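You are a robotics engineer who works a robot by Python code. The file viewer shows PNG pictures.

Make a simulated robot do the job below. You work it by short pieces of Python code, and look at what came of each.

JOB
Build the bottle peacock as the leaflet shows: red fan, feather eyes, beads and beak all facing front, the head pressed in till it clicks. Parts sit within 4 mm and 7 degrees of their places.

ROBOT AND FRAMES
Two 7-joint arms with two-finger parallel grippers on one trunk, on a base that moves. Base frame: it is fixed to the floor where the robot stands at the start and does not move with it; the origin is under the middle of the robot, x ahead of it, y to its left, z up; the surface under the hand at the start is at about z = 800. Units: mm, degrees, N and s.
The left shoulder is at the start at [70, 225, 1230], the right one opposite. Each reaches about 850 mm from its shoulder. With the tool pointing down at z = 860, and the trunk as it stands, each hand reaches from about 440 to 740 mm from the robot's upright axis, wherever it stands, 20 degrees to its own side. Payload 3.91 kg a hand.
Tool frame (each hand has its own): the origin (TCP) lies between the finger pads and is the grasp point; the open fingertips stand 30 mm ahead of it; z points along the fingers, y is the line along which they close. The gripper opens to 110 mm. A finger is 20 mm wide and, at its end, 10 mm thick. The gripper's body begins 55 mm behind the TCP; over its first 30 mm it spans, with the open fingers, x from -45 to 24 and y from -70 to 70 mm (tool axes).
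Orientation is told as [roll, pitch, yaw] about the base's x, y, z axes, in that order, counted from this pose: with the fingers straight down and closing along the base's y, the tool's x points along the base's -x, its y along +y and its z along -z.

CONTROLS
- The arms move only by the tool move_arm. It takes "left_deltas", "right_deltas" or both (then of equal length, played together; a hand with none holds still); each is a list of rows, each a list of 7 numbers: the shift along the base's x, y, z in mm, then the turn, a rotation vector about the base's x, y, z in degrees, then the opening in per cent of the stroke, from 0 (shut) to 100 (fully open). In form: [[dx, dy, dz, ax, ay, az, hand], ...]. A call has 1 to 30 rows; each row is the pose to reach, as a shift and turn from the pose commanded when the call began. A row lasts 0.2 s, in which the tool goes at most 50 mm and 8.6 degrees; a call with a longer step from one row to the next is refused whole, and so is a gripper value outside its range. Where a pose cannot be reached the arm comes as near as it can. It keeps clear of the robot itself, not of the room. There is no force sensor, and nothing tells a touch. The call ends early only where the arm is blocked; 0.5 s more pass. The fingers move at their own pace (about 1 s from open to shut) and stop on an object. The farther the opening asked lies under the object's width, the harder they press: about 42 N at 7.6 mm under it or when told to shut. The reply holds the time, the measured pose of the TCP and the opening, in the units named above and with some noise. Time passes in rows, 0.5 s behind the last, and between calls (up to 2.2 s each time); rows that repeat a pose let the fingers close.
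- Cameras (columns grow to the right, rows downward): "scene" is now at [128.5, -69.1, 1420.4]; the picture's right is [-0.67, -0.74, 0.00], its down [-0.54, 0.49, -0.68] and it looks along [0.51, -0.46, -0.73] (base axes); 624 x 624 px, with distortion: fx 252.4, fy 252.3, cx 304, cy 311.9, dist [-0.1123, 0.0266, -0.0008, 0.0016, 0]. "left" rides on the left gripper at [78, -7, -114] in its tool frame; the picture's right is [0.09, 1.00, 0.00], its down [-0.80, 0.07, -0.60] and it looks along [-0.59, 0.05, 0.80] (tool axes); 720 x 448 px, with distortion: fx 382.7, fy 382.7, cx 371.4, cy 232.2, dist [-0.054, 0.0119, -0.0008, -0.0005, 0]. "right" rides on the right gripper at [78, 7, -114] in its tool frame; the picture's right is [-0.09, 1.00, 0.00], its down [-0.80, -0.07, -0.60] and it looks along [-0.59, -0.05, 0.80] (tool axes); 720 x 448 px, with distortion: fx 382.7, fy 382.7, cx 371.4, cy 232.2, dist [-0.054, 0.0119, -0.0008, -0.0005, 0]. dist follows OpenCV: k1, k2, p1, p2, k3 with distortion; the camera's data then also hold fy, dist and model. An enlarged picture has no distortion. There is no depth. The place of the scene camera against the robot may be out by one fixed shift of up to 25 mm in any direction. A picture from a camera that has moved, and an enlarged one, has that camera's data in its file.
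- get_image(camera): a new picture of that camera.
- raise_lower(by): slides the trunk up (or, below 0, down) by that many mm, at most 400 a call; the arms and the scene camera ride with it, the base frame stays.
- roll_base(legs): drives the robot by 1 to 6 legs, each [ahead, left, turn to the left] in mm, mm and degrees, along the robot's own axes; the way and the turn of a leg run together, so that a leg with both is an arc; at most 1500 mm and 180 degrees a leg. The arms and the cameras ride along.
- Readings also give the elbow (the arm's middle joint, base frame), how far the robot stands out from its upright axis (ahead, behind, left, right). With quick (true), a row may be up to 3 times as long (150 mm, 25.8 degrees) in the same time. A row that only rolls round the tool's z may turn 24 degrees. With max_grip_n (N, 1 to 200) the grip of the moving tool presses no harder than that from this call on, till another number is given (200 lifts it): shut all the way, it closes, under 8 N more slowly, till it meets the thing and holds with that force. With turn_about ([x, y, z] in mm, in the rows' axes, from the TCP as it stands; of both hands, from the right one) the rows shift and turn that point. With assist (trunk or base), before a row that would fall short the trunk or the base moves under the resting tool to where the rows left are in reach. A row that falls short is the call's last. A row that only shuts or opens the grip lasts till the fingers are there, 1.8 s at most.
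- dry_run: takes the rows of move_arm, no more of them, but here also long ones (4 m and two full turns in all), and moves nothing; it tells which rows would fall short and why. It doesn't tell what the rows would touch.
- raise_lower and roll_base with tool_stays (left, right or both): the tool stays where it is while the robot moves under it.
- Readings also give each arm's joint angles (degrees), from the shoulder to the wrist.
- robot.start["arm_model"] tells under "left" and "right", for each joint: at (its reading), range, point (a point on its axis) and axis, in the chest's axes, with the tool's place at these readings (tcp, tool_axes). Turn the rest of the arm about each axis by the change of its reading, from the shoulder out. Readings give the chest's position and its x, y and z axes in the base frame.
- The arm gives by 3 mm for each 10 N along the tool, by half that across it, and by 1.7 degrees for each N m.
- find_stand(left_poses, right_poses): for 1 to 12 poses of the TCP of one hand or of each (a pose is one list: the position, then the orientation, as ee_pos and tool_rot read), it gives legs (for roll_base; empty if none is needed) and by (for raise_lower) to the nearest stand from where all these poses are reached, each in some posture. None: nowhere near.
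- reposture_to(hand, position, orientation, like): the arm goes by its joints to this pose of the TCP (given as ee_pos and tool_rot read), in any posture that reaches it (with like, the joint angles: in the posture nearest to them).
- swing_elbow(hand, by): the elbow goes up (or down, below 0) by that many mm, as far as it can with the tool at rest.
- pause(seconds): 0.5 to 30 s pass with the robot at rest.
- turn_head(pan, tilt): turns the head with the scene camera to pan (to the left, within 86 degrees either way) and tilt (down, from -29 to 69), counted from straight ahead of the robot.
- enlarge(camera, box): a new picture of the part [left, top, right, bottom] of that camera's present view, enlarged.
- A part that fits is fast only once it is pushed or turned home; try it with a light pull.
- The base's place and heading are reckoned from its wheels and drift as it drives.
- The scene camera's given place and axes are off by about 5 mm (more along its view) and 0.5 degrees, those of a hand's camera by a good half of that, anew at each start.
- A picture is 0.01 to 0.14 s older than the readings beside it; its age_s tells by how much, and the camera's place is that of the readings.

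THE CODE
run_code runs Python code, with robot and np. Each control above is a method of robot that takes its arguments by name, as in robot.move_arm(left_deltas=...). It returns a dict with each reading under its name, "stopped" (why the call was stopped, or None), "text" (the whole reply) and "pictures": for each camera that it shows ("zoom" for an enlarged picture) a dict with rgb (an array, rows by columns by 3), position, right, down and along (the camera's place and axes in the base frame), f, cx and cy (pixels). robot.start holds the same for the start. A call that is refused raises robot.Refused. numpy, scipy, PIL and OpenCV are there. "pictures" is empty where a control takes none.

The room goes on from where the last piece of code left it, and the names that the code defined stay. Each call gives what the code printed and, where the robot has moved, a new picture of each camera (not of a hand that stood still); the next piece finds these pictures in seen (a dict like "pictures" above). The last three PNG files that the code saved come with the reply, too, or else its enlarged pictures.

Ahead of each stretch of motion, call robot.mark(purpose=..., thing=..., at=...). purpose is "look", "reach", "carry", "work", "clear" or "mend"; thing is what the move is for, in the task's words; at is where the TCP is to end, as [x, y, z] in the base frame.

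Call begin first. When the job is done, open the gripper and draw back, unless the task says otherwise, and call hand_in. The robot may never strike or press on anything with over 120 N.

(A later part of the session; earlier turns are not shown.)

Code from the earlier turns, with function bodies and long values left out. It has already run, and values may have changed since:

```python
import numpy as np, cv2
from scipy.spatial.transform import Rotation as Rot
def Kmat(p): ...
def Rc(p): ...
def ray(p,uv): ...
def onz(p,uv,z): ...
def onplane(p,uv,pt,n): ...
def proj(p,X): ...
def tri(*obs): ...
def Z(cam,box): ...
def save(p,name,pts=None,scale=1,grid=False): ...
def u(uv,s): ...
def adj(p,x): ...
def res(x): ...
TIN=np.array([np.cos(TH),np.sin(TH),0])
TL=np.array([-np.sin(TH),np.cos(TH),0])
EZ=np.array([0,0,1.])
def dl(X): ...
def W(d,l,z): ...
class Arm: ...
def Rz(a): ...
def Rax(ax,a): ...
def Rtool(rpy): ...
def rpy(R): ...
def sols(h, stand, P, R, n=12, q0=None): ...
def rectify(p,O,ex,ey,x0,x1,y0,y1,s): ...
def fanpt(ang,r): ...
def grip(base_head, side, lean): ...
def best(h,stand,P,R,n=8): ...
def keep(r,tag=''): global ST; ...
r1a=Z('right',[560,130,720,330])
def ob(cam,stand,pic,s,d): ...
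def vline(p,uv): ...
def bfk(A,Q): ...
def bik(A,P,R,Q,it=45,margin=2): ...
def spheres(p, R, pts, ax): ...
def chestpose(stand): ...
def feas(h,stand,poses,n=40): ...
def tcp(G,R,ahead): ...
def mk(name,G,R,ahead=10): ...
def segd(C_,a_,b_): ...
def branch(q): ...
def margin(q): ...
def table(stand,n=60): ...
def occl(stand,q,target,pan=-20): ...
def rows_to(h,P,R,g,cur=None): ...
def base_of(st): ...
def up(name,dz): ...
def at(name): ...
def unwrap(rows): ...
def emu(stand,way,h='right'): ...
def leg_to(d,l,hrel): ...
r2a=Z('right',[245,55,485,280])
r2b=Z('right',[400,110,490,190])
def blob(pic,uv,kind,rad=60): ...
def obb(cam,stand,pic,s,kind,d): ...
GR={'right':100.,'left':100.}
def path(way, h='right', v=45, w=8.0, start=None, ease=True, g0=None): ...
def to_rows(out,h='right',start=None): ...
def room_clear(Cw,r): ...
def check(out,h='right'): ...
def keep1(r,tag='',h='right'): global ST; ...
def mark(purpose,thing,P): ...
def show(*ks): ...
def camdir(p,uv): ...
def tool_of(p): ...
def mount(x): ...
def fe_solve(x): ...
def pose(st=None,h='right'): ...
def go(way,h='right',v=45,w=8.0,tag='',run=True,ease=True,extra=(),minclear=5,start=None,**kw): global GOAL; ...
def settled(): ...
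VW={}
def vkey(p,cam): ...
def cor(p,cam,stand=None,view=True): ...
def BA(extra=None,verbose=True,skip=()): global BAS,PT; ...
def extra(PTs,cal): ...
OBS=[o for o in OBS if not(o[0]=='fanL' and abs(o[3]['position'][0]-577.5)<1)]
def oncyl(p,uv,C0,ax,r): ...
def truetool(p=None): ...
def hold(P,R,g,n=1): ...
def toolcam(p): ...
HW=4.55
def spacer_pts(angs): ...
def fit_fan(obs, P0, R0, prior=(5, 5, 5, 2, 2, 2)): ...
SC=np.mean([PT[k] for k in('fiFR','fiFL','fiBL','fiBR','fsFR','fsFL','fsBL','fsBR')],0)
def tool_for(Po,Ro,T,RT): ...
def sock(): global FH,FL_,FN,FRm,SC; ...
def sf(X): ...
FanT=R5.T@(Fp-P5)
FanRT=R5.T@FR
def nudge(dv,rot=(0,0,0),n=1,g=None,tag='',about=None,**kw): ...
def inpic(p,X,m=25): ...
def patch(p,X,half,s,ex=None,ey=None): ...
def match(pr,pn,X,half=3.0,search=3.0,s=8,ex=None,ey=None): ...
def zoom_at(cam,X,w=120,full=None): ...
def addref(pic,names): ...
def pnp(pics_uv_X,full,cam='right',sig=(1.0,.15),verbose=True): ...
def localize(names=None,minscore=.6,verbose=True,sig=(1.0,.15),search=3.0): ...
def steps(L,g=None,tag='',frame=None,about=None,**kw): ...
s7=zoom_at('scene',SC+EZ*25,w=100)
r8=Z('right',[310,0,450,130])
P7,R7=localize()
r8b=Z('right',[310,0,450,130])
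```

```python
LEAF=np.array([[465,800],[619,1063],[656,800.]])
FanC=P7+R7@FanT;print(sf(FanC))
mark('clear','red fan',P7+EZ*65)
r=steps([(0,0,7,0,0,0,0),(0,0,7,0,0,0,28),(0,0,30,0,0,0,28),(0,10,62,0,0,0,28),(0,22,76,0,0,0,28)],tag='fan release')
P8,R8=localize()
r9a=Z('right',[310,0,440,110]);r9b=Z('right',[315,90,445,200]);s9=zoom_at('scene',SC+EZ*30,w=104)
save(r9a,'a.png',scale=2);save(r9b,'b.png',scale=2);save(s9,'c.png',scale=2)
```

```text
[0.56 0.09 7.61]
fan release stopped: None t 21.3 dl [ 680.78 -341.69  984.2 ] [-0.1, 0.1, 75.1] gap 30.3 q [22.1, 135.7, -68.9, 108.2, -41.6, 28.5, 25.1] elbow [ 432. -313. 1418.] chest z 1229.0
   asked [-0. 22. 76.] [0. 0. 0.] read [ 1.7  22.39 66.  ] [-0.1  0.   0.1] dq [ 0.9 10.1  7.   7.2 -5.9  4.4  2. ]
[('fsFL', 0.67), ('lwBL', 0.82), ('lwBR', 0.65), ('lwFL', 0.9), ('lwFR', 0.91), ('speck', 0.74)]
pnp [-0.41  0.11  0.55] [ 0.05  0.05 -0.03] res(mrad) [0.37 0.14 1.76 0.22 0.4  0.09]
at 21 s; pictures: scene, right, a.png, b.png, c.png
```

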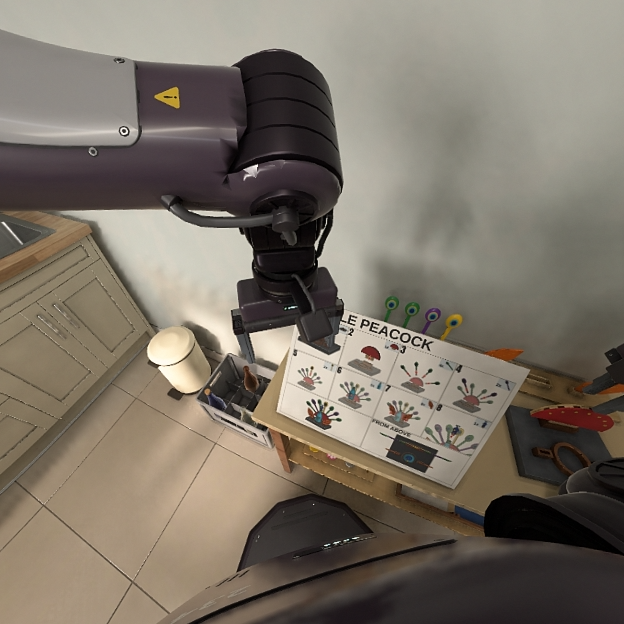

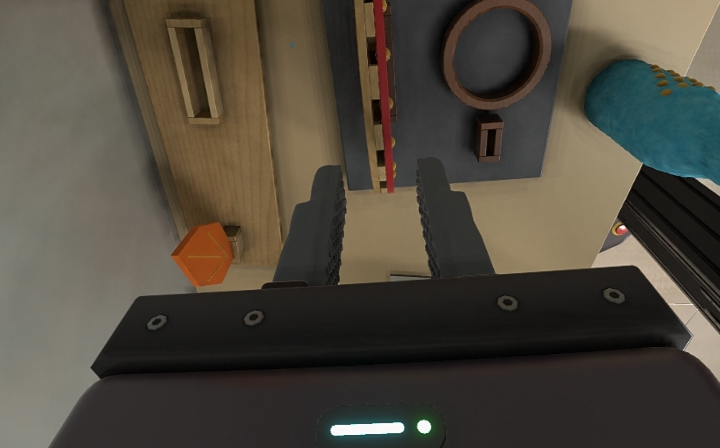

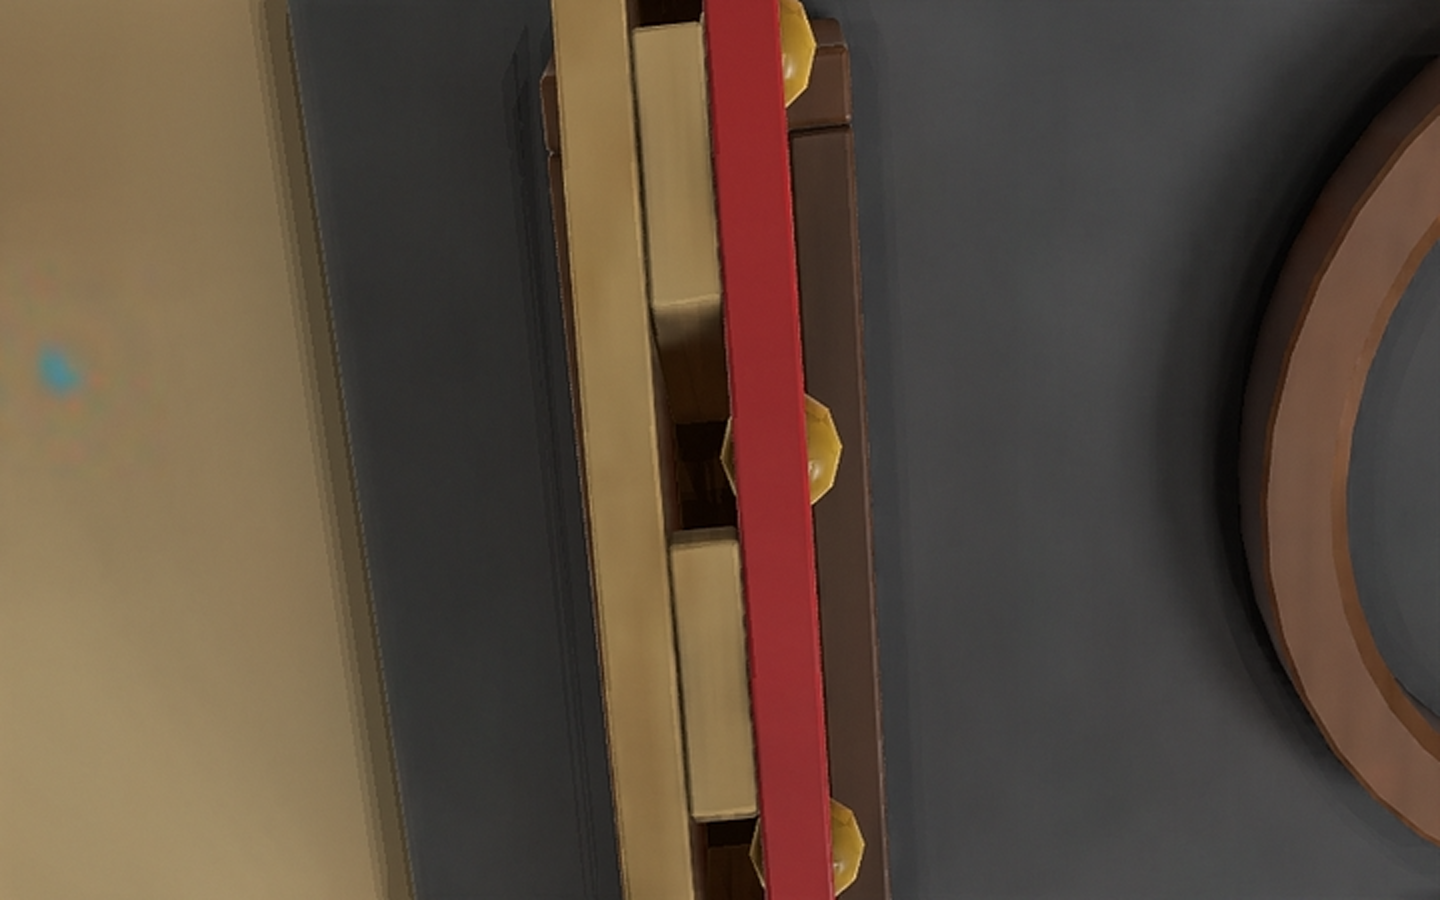

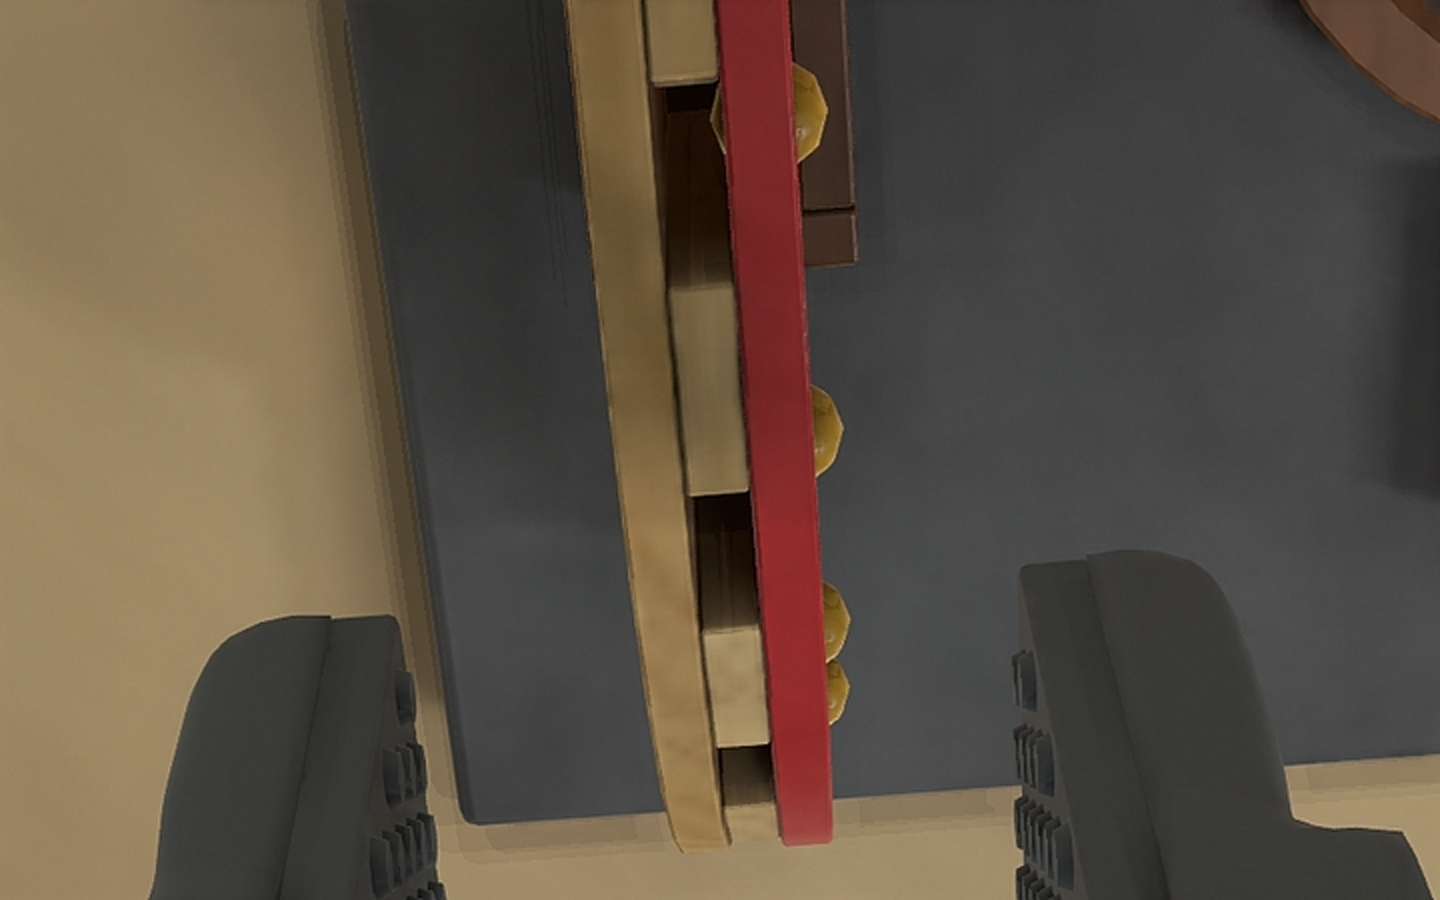

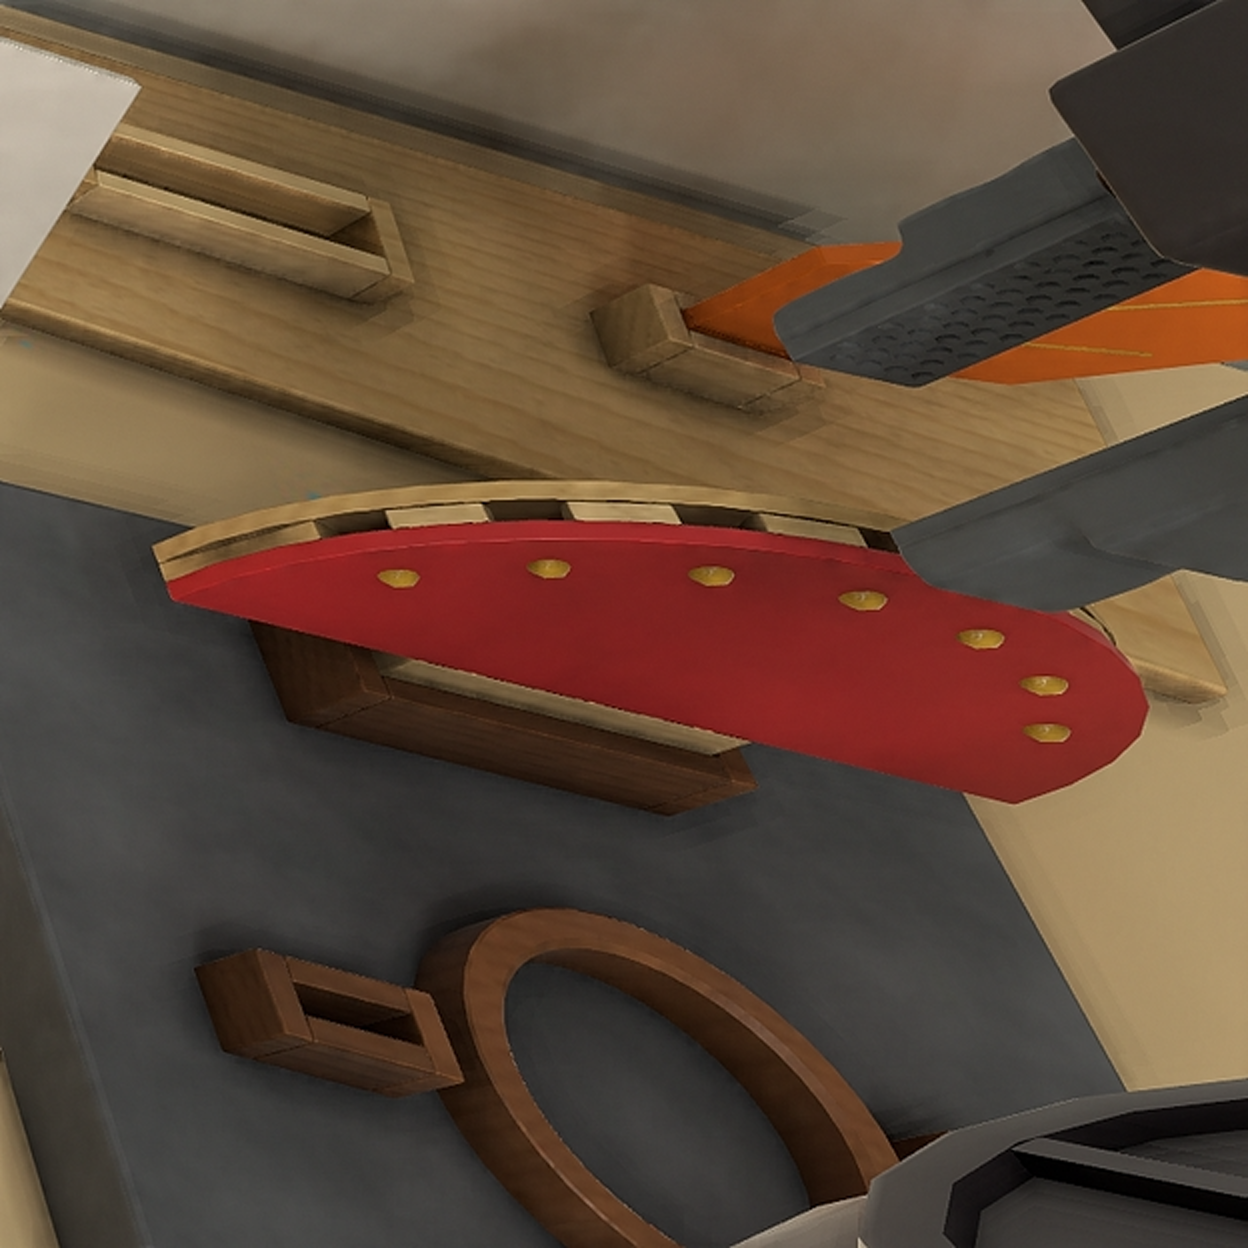

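```python
o9=[(r9a,(668,25),-40+HW),(r9a,(686,300),-20-HW),(r9a,(704,544),-20+HW),(r9a,(724,816),-HW),(r9b,(683,82),-HW),(r9b,(701,289),HW),(r9b,(718,492),20-HW),(r9b,(731,629),20+HW),(r9b,(743,743),40-HW),(r9b,(749,806),40+HW)]
Fp,FR=fit_fan([(cor(p_,'right'),u(uv,2),spacer_pts(np.array([a_]))[0]) for p_,uv,a_ in o9],SC+EZ*7.7,FRm,prior=(.5,.5,.5,.15,1,.5));print(sf(Fp))
s9c=cor(s9,'scene')
for n_,uv in [('d60',(398,578)),('d40',(548,568)),('d20',(712,576)),('d0',(863,601)),('dm20',(981,638)),('dm40',(1045,685)),('dm60',(1047,733))]:
    b_=blob(s9,u(uv,2),'gold');X=onplane(s9c,b_,Fp-FR[:,0]*6.4,FR[:,0]);Y=(X-Fp)@FR;print(n_,Y,np.hypot(Y[1],Y[2]).round(2),np.degrees(np.arctan2(Y[1],Y[2])).round(2))
# the old fan points no longer hold
FANOLD={k:PT[k] for k in PT if k in('d60','d40','d20','d0','dm20','dm40','dm60','fanL','fanR')}
r2ac=cor(r2a,'right',2);r1ac=cor(r1a,'right',1)
print('holder/handle junction G1f',*[ (dl(x[0]),x[1]) for x in [tri((r2ac,u((727,120),2.5)),(r1ac,u((747,210),1.5)))]])
show('eG1_f','eG2_b','eG1_b','eP_b','eY_b')
for n_,uv in [('eG2_f',(949,393)),('eP_f',(1180,535))]: print(n_,dl(onplane(r2ac,u(uv,2.5),PT['eG1_f'],TIN)))
for dd in (711,713):
  print(dd,[dl(onplane(r2ac,u(uv,2.5),TIN*dd,TIN)) for uv in [(710,110),(744,131),(680,198),(720,222)]])
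```

```text
fit [ 0.2  -0.29 -0.08 -0.08  0.36 -0.07] sd [0.34 0.2  0.29 0.13 0.28 0.08] res [0.03 0.24 0.05 0.08 0.15 0.14 0.13 0.03 0.15 0.08]
[ 0.2  -0.29  7.62]
d60 [-6.4  55.15 33.01] 64.27 59.1
d40 [-6.4  40.88 49.63] 64.3 39.47
d20 [-6.4  21.93 60.53] 64.38 19.91
d0 [-6.4   0.36 64.24] 64.25 0.32
dm20 [ -6.4  -21.15  60.55] 64.14 -19.26
dm40 [ -6.4  -40.01  49.68] 63.79 -38.85
dm60 [ -6.4  -53.95  33.02] 63.25 -58.53
holder/handle junction G1f (array([714.13, -68.42, 834.57]), array([0.29, 0.29]))
eG1_f [707.49 -68.55 937.36]; eG2_b [808.28  93.   936.44]; eG1_b [808.15  39.09 936.34]; eP_b [807.61 -14.75 936.77]; eY_b [808.48 -68.81 935.41]
eG2_f [707.49 -14.86 937.96]
eP_f [707.49  38.74 938.03]
711 [array([711.  , -73.23, 848.01]), array([711.  , -64.89, 847.49]), array([711.  , -72.72, 912.02]), array([711.  , -64.18, 911.6 ])]
713 [array([713.  , -72.97, 840.46]), array([713.  , -64.48, 839.93]), array([713.  , -72.45, 905.6 ]), array([713.  , -63.76, 905.17])]
at 21 s; pictures: none, as the robot has not moved
```

```python
s7c=cor(s7,'scene')
for uv in [(880,283),(1062,195),(1178,368),(975,447),(1110,478)]:
    print(uv,[(onplane(s7c,u(uv,2),P7+R7@[x_,0,0],R7[:,0])-P7)@R7 for x_ in (-45,-24)])
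for uv in [(875,118),(940,138),(1188,532),(1000,75)]:
    print(uv,(onplane(s7c,u(uv,2),P7+R7@[-24,0,0],R7[:,0])-P7)@R7)
```

```text
(880, 283) [array([-45.  , -13.44, -61.11]), array([-24.  , -27.69, -42.49])]
(1062, 195) [array([-45.  , -14.08, -93.91]), array([-24.  , -28.36, -76.7 ])]
(1178, 368) [array([-45.  ,  15.99, -94.26]), array([-24.  ,   2.99, -77.07])]
(975, 447) [array([-45.  ,  15.82, -60.87]), array([-24.  ,   2.81, -42.25])]
(1110, 478) [array([-45.  ,  27.04, -76.71]), array([-24.  ,  14.51, -58.77])]
(875, 118) [-24.   -53.69 -56.94]
(940, 138) [-24.   -45.53 -64.73]
(1188, 532) [-24.    25.63 -64.68]
(1000, 75) [-24.   -50.56 -79.  ]
at 21 s; pictures: none, as the robot has not moved
```

```python
BODY=np.array([[x,y,z] for x in(-24,24) for y in(-55,-28,0,28,55) for z in(-55,-76,-100)]+[[-45,y,z] for y in(-16,16) for z in(-60,-95)],float)
RH=-22.4
Ra=grip(RH,-1,-43);Ga=W(714,-68.4,890)
mark('reach','green feather',tcp(Ga,Ra,16))
r=go([(W(703,-225,985),grip(-19,-1,-20),24),(tcp(Ga,Ra,62),Ra,20)],start=(P8,R8),tag='G1f pre',v=42)
ra=Z('right',[320,0,440,110]);rb=Z('right',[320,100,440,200]);save(ra,'a.png',scale=2);save(rb,'b.png',scale=2)
```

```text
7 rows ({'back': (109, 6), 'side': (225, 0), 'leaf': (29, 5), 'table': (102, 6)}, array([ 43., 113., -79., 107., -23.,  39.,  48.]), 0.0)
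G1f pre stopped: None t 23.8 dl [ 714.45 -108.88  937.7 ] [0.1, -43.0, 67.5] gap 22.4 q [42.1, 114.2, -78.3, 108.5, -21.9, 39.5, 49.0] elbow [ 467. -361. 1309.] chest z 1228.9
   miss [0.38 1.8  2.36] [-0.    0.07 -0.03]
at 24 s; pictures: scene, right, a.png, b.png
```

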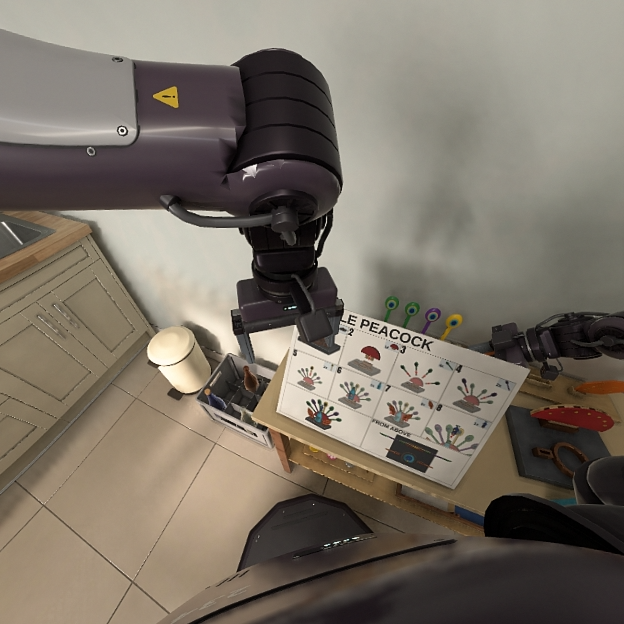

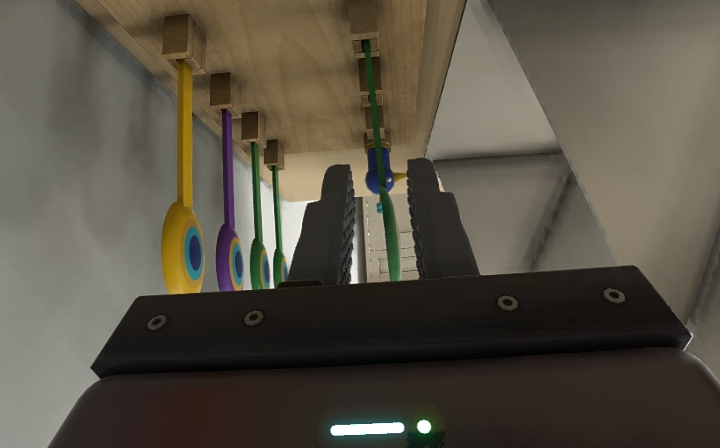

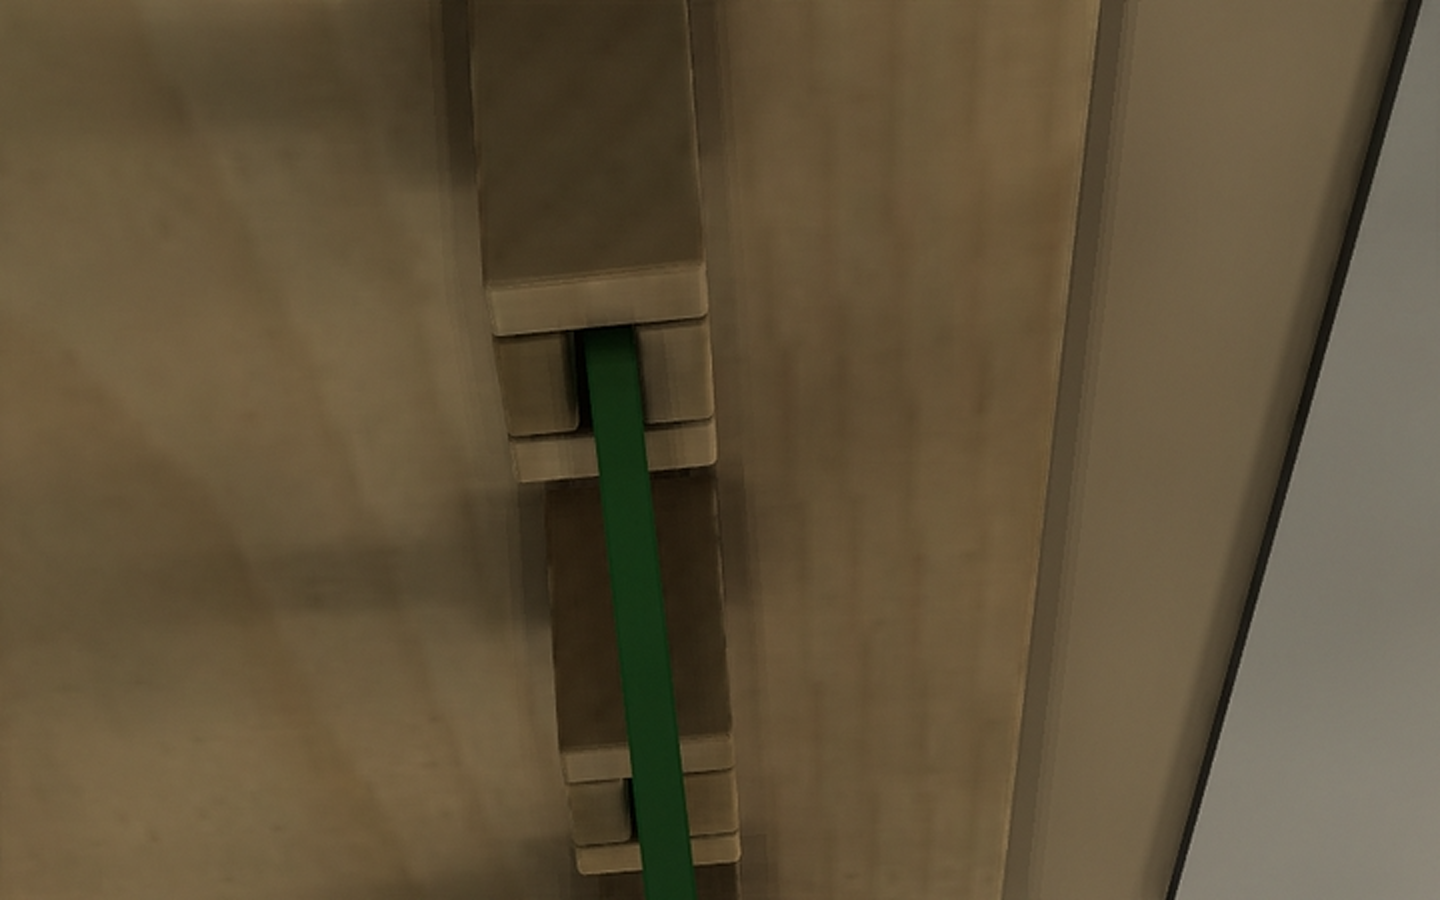

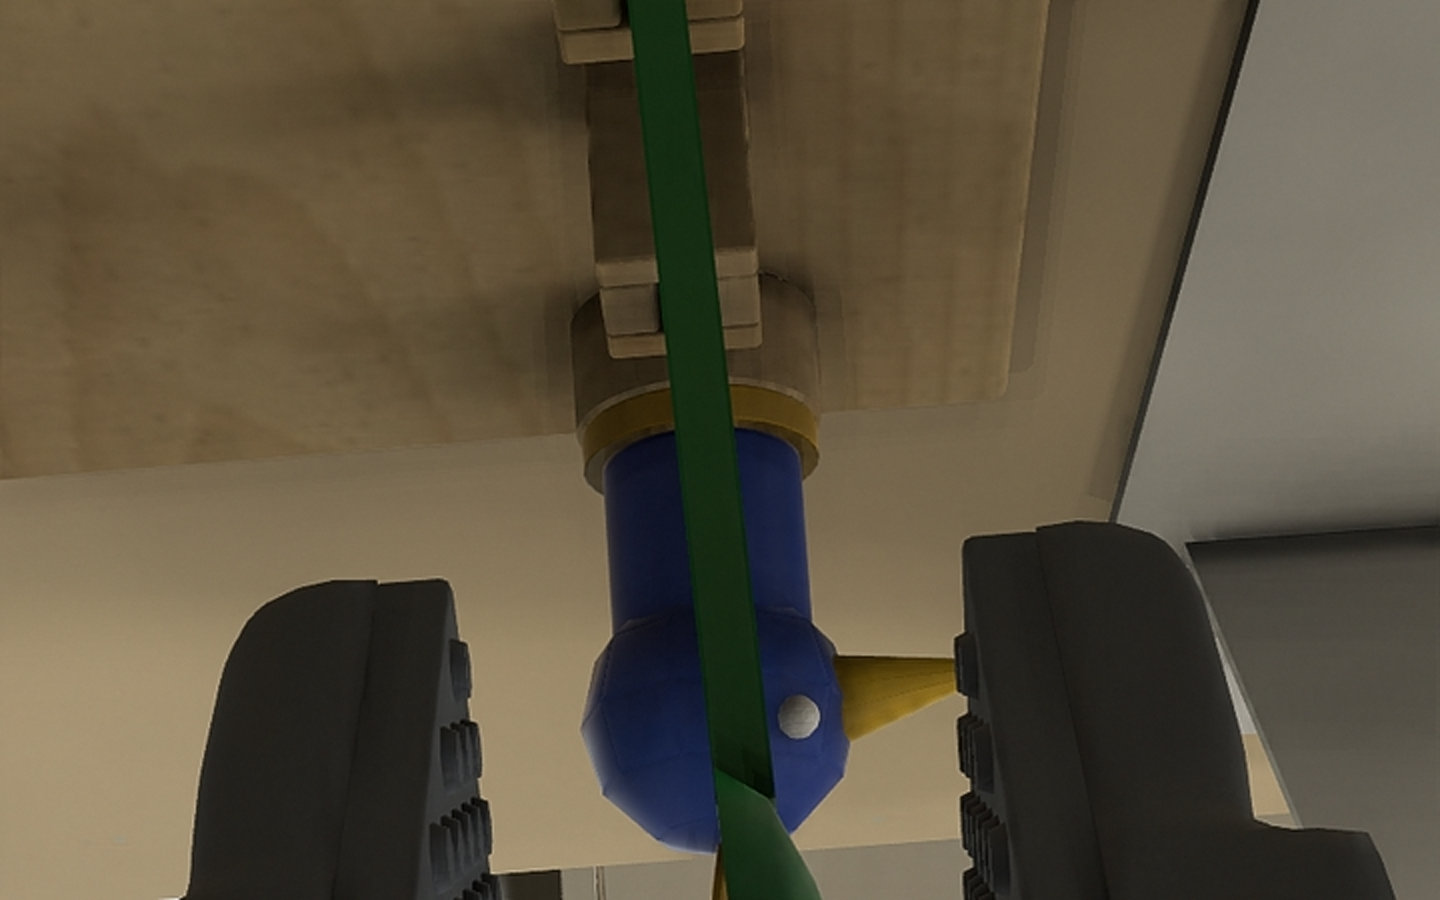

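```python
rac=cor(ra,'right');rbc=cor(rb,'right');P9,R9=truetool(ra);print(dl(P9),rpy(R9))
for p_,uv in [(rac,(585,332)),(rac,(635,325)),(rac,(643,880)),(rac,(694,880)),(rbc,(672,400)),(rbc,(730,400)),(rbc,(712,760)),(rbc,(772,760))]:
    X=onplane(p_,u(uv,2),TL*-72.8,TL);print(uv,dl(X),(X-P9)@R9)
rc_=Z('right',[150,170,310,295]);rd_=Z('right',[150,5,310,175]);save(rc_,'a.png',scale=2);save(rd_,'b.png',scale=2)
```

```text
[ 714.2  -108.86  937.24] [  0.08 -42.99  67.71]
(585, 332) [718.17 -72.8  832.72] [ 44.9   -4.24 101.03]
(635, 325) [714.92 -72.8  832.55] [ 45.    -0.98 101.16]
(643, 880) [716.66 -72.8  871.43] [18.5  -2.69 72.71]
(694, 880) [713.5  -72.8  871.72] [18.29  0.47 72.51]
(672, 400) [715.77 -72.8  890.93] [ 5.2  -1.78 58.46]
(730, 400) [712.65 -72.8  891.19] [ 5.01  1.34 58.27]
(712, 760) [714.88 -72.8  911.33] [-8.71 -0.87 43.53]
(772, 760) [711.72 -72.8  911.58] [-8.89  2.29 43.36]
at 24 s; pictures: a.png, b.png
```

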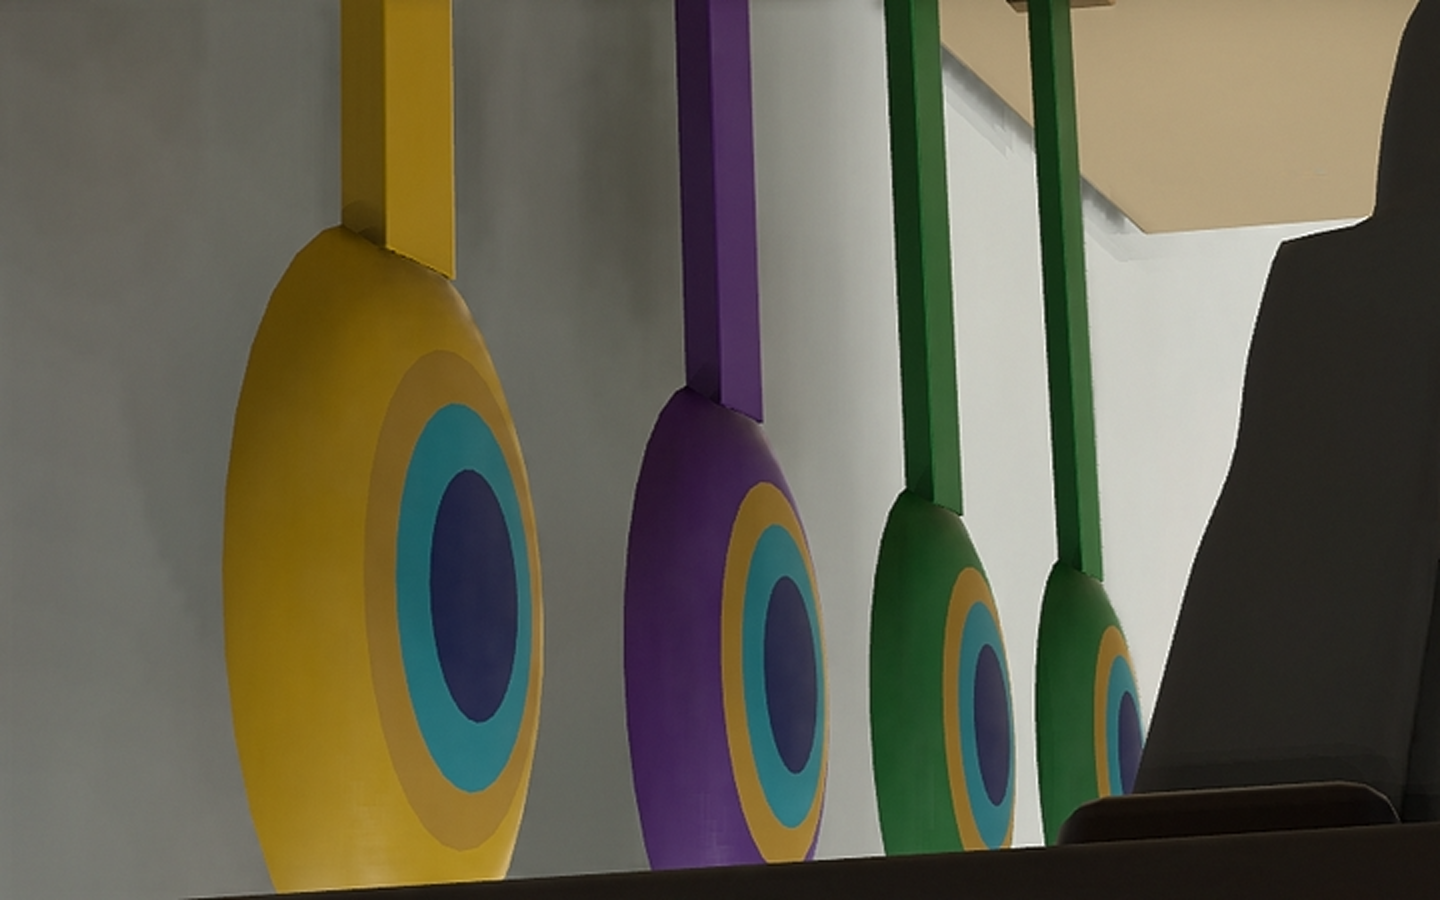

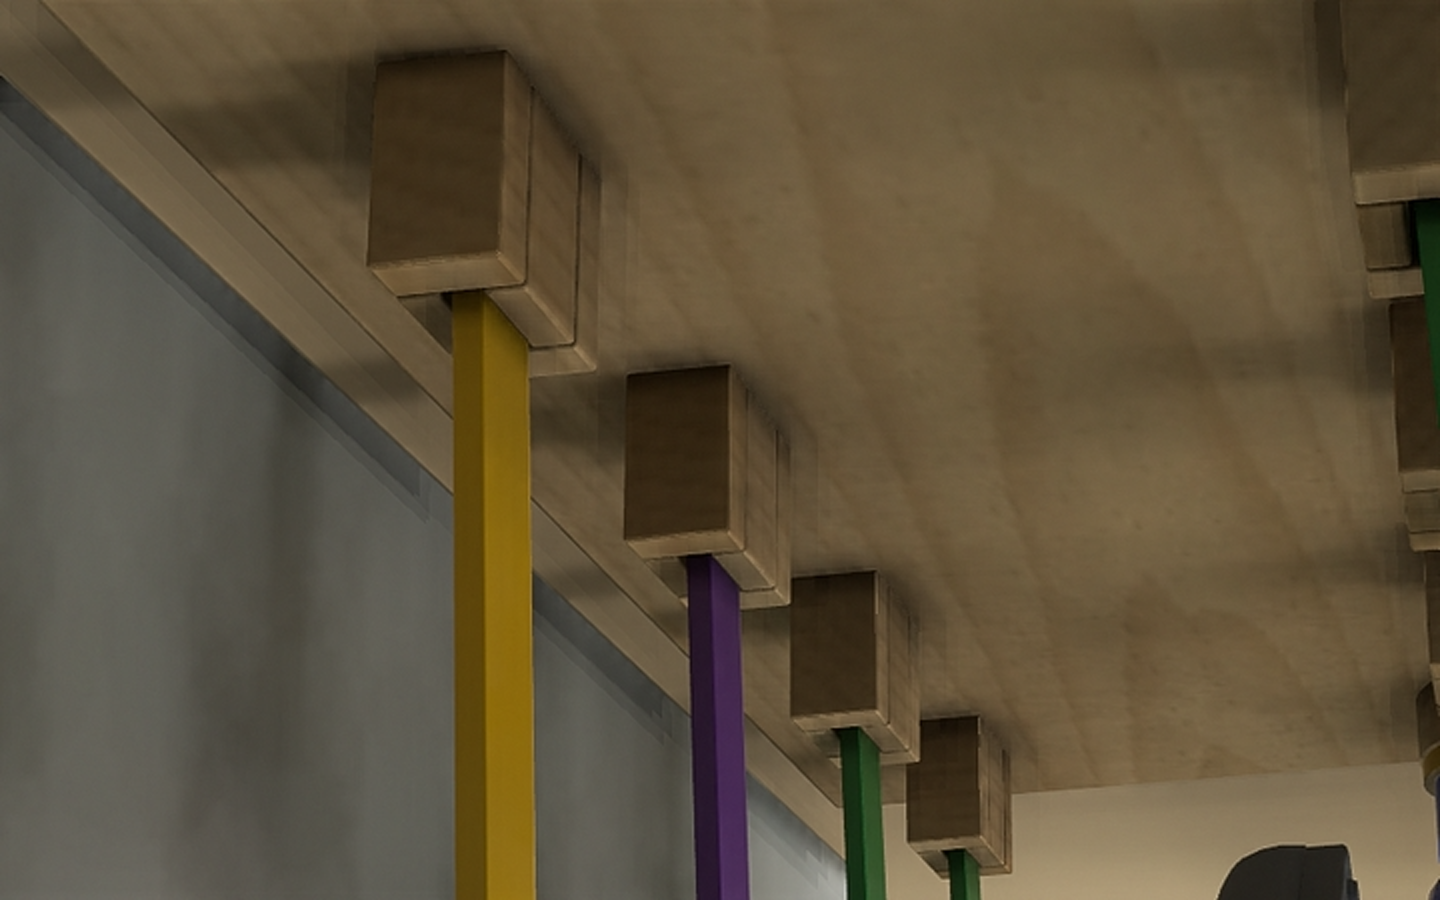

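```python
obb('right',2,rc_,2,'eye',dict(eY_b=(473,595),eP_b=(790,675),eG1_b=(991,725)))
ob('right',2,rb,2,dict(hEyeR=(799,716),r2FL=(1006,394)));ob('right',2,r2b,1.5,dict(hEyeR=(521,344)))
ob('right',2,rd_,2,dict(hY=(497,254),hP=(727,531),hG1=(876,711),hG2=(978,838),hYb=(367,266)))
ob('right',2,r2a,2.5,dict(hYb=(486,478)))
OBS=[o for o in OBS if o[0] not in('hY','hP','hG1','hG2')]
BA(extra);sock();show('eY_b','eP_b','eG1_b','eG2_b','eG1_f','hEyeR','hYb','r2FL','speck')
for k,v in VW.items():
    if k[0]=='right':print(np.array(k[1:]),v)
rac=cor(ra,'right');rbc=cor(rb,'right');P9,R9=truetool(ra);print(dl(P9),rpy(R9))
print('holder',[dl(onz(rac,u(uv,2),833)) for uv in [(490,291),(705,266),(716,464),(519,482)]])
```

```text
blob? (236.25, 297.25) (np.float64(236.21669004207573), np.float64(297.5850864890136)) 4278
{'scene': array([ 3.66, -2.73,  3.43, -0.43,  0.23,  0.38]), 'left': array([ 1.85, -1.68, -1.28, -0.14,  0.24,  0.08]), 'right': array([-3.42, -0.69, -2.29,  0.22, -0.14, -0.12]), 'shift': array([ 2.04, 14.41, -4.34])} {0: array([ 3.21, -1.5 , -0.08,  0.01, -0.  , -0.09]), 1: array([ 1.17,  0.14, -0.18,  0.02,  0.01, -0.07]), 2: array([0., 0., 0., 0., 0., 0.])} rms 0.31532802601405874
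worst [('fsFL', 'scene', 2, 1.3), ('fsFL', 'scene', 1, 1.2), ('r1FR', 'right', 0, 1.0), ('rwV', 'scene', 0, 1.0), ('pBR', 'scene', 0, 0.9), ('fanL', 'scene', 0, 0.8)]
socket [ 681.85 -362.42  845.42] -14.905135808492517
eY_b [807.09 -68.68 937.23]; eP_b [807.36 -14.82 937.23]; eG1_b [807.61  38.91 937.42]; eG2_b [808.04  92.81 937.14]; eG1_f [707.46 -68.54 937.59]; hEyeR [709.58  82.82 856.91]; hYb [823.91 -78.27 832.47]; r2FL [683.3  121.68 807.47]; speck [ 743.42 -366.38  799.23]
[ 233.6 -558.1 1275.9] [-0.   -0.25 -0.56 -0.03  0.06 -0.05]
[ 270.2 -368.8 1275.5] [ 0.42 -0.01 -0.19  0.03 -0.02 -0.02]
[ 494.  -640.3 1173.1] [ 0.48  0.31  0.79  0.04 -0.03  0.01]
[ 519.4 -306.8 1275.5] [-0.31  0.44 -0.18  0.02  0.01  0.07]
[ 577.5 -700.9 1071.9] [ 0.18 -0.47 -0.31 -0.06 -0.04 -0.03]
[ 577.8 -703.3 1017.2] [-0.2   0.13  0.64  0.05  0.02  0.01]
[ 465.7 -672.1 1066.1] [-0.57 -0.    0.02 -0.02  0.06  0.05]
[ 464.5 -672.6 1058.2] [-0.79  0.48  1.15  0.02 -0.01  0.02]
[ 463.2 -672.8 1055.5] [ 0.14  1.21 -0.28 -0.03  0.09  0.04]
[ 466.  -672.4 1049.4] [-1.08  0.92  0.22 -0.07 -0.02  0.04]
[ 465.  -671.5 1032.1] [-0.8   0.42  0.52 -0.1   0.1   0.08]
[ 465.  -671.6 1032.1] [-0.79  0.25  0.38 -0.03  0.1   0.07]
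[ 470.8 -649.2 1099.3] [-0.37  0.21  0.55  0.06  0.04 -0.03]
[ 560.8 -495.8  967.8] [ 0.08 -0.32 -0.1   0.02  0.03 -0.03]
[ 714.46 -109.12  937.14] [  0.13 -42.99  67.64]
holder [array([724.02, -78.19, 833.  ]), array([710.4 , -78.56, 833.  ]), array([710.5 , -59.19, 833.  ]), array([724.18, -59.24, 833.  ])]
at 24 s; pictures: none, as the robot has not moved
```

```python
RH=-22.5;Ra=grip(RH,-1,-43);Ga=W(717.0,-68.7,890);Pa=tcp(Ga,Ra,16)
r=go([(Pa,Ra,18)],start=(P9,R9),v=25,extra=hold(Pa,Ra,0),tag='G1f grip',max_grip_n=35)
ra=Z('right',[320,0,440,110]);rb=Z('right',[320,100,440,290]);rd_=Z('right',[110,0,310,175]);save(ra,'a.png',scale=2);save(rb,'b.png',scale=2);save(rd_,'c.png',scale=2)
```

```text
4 rows ({'back': (106, 1), 'side': (230, 0), 'leaf': (23, 2), 'table': (68, 2)}, array([ 41., 107., -80., 106., -20.,  34.,  49.]), 0.0)
G1f grip stopped: None t 25.5 dl [717.09 -80.51 901.1 ] [-0.4, -42.8, 67.6] gap 2.5 q [41.4, 107.5, -80.2, 107.3, -19.1, 33.3, 49.6] elbow [ 490. -351. 1286.] chest z 1228.9
   miss [ 0.09 -0.9  -0.6 ] [-0.2  -0.29 -0.17]
at 26 s; pictures: scene, right, a.png, b.png, c.png
```

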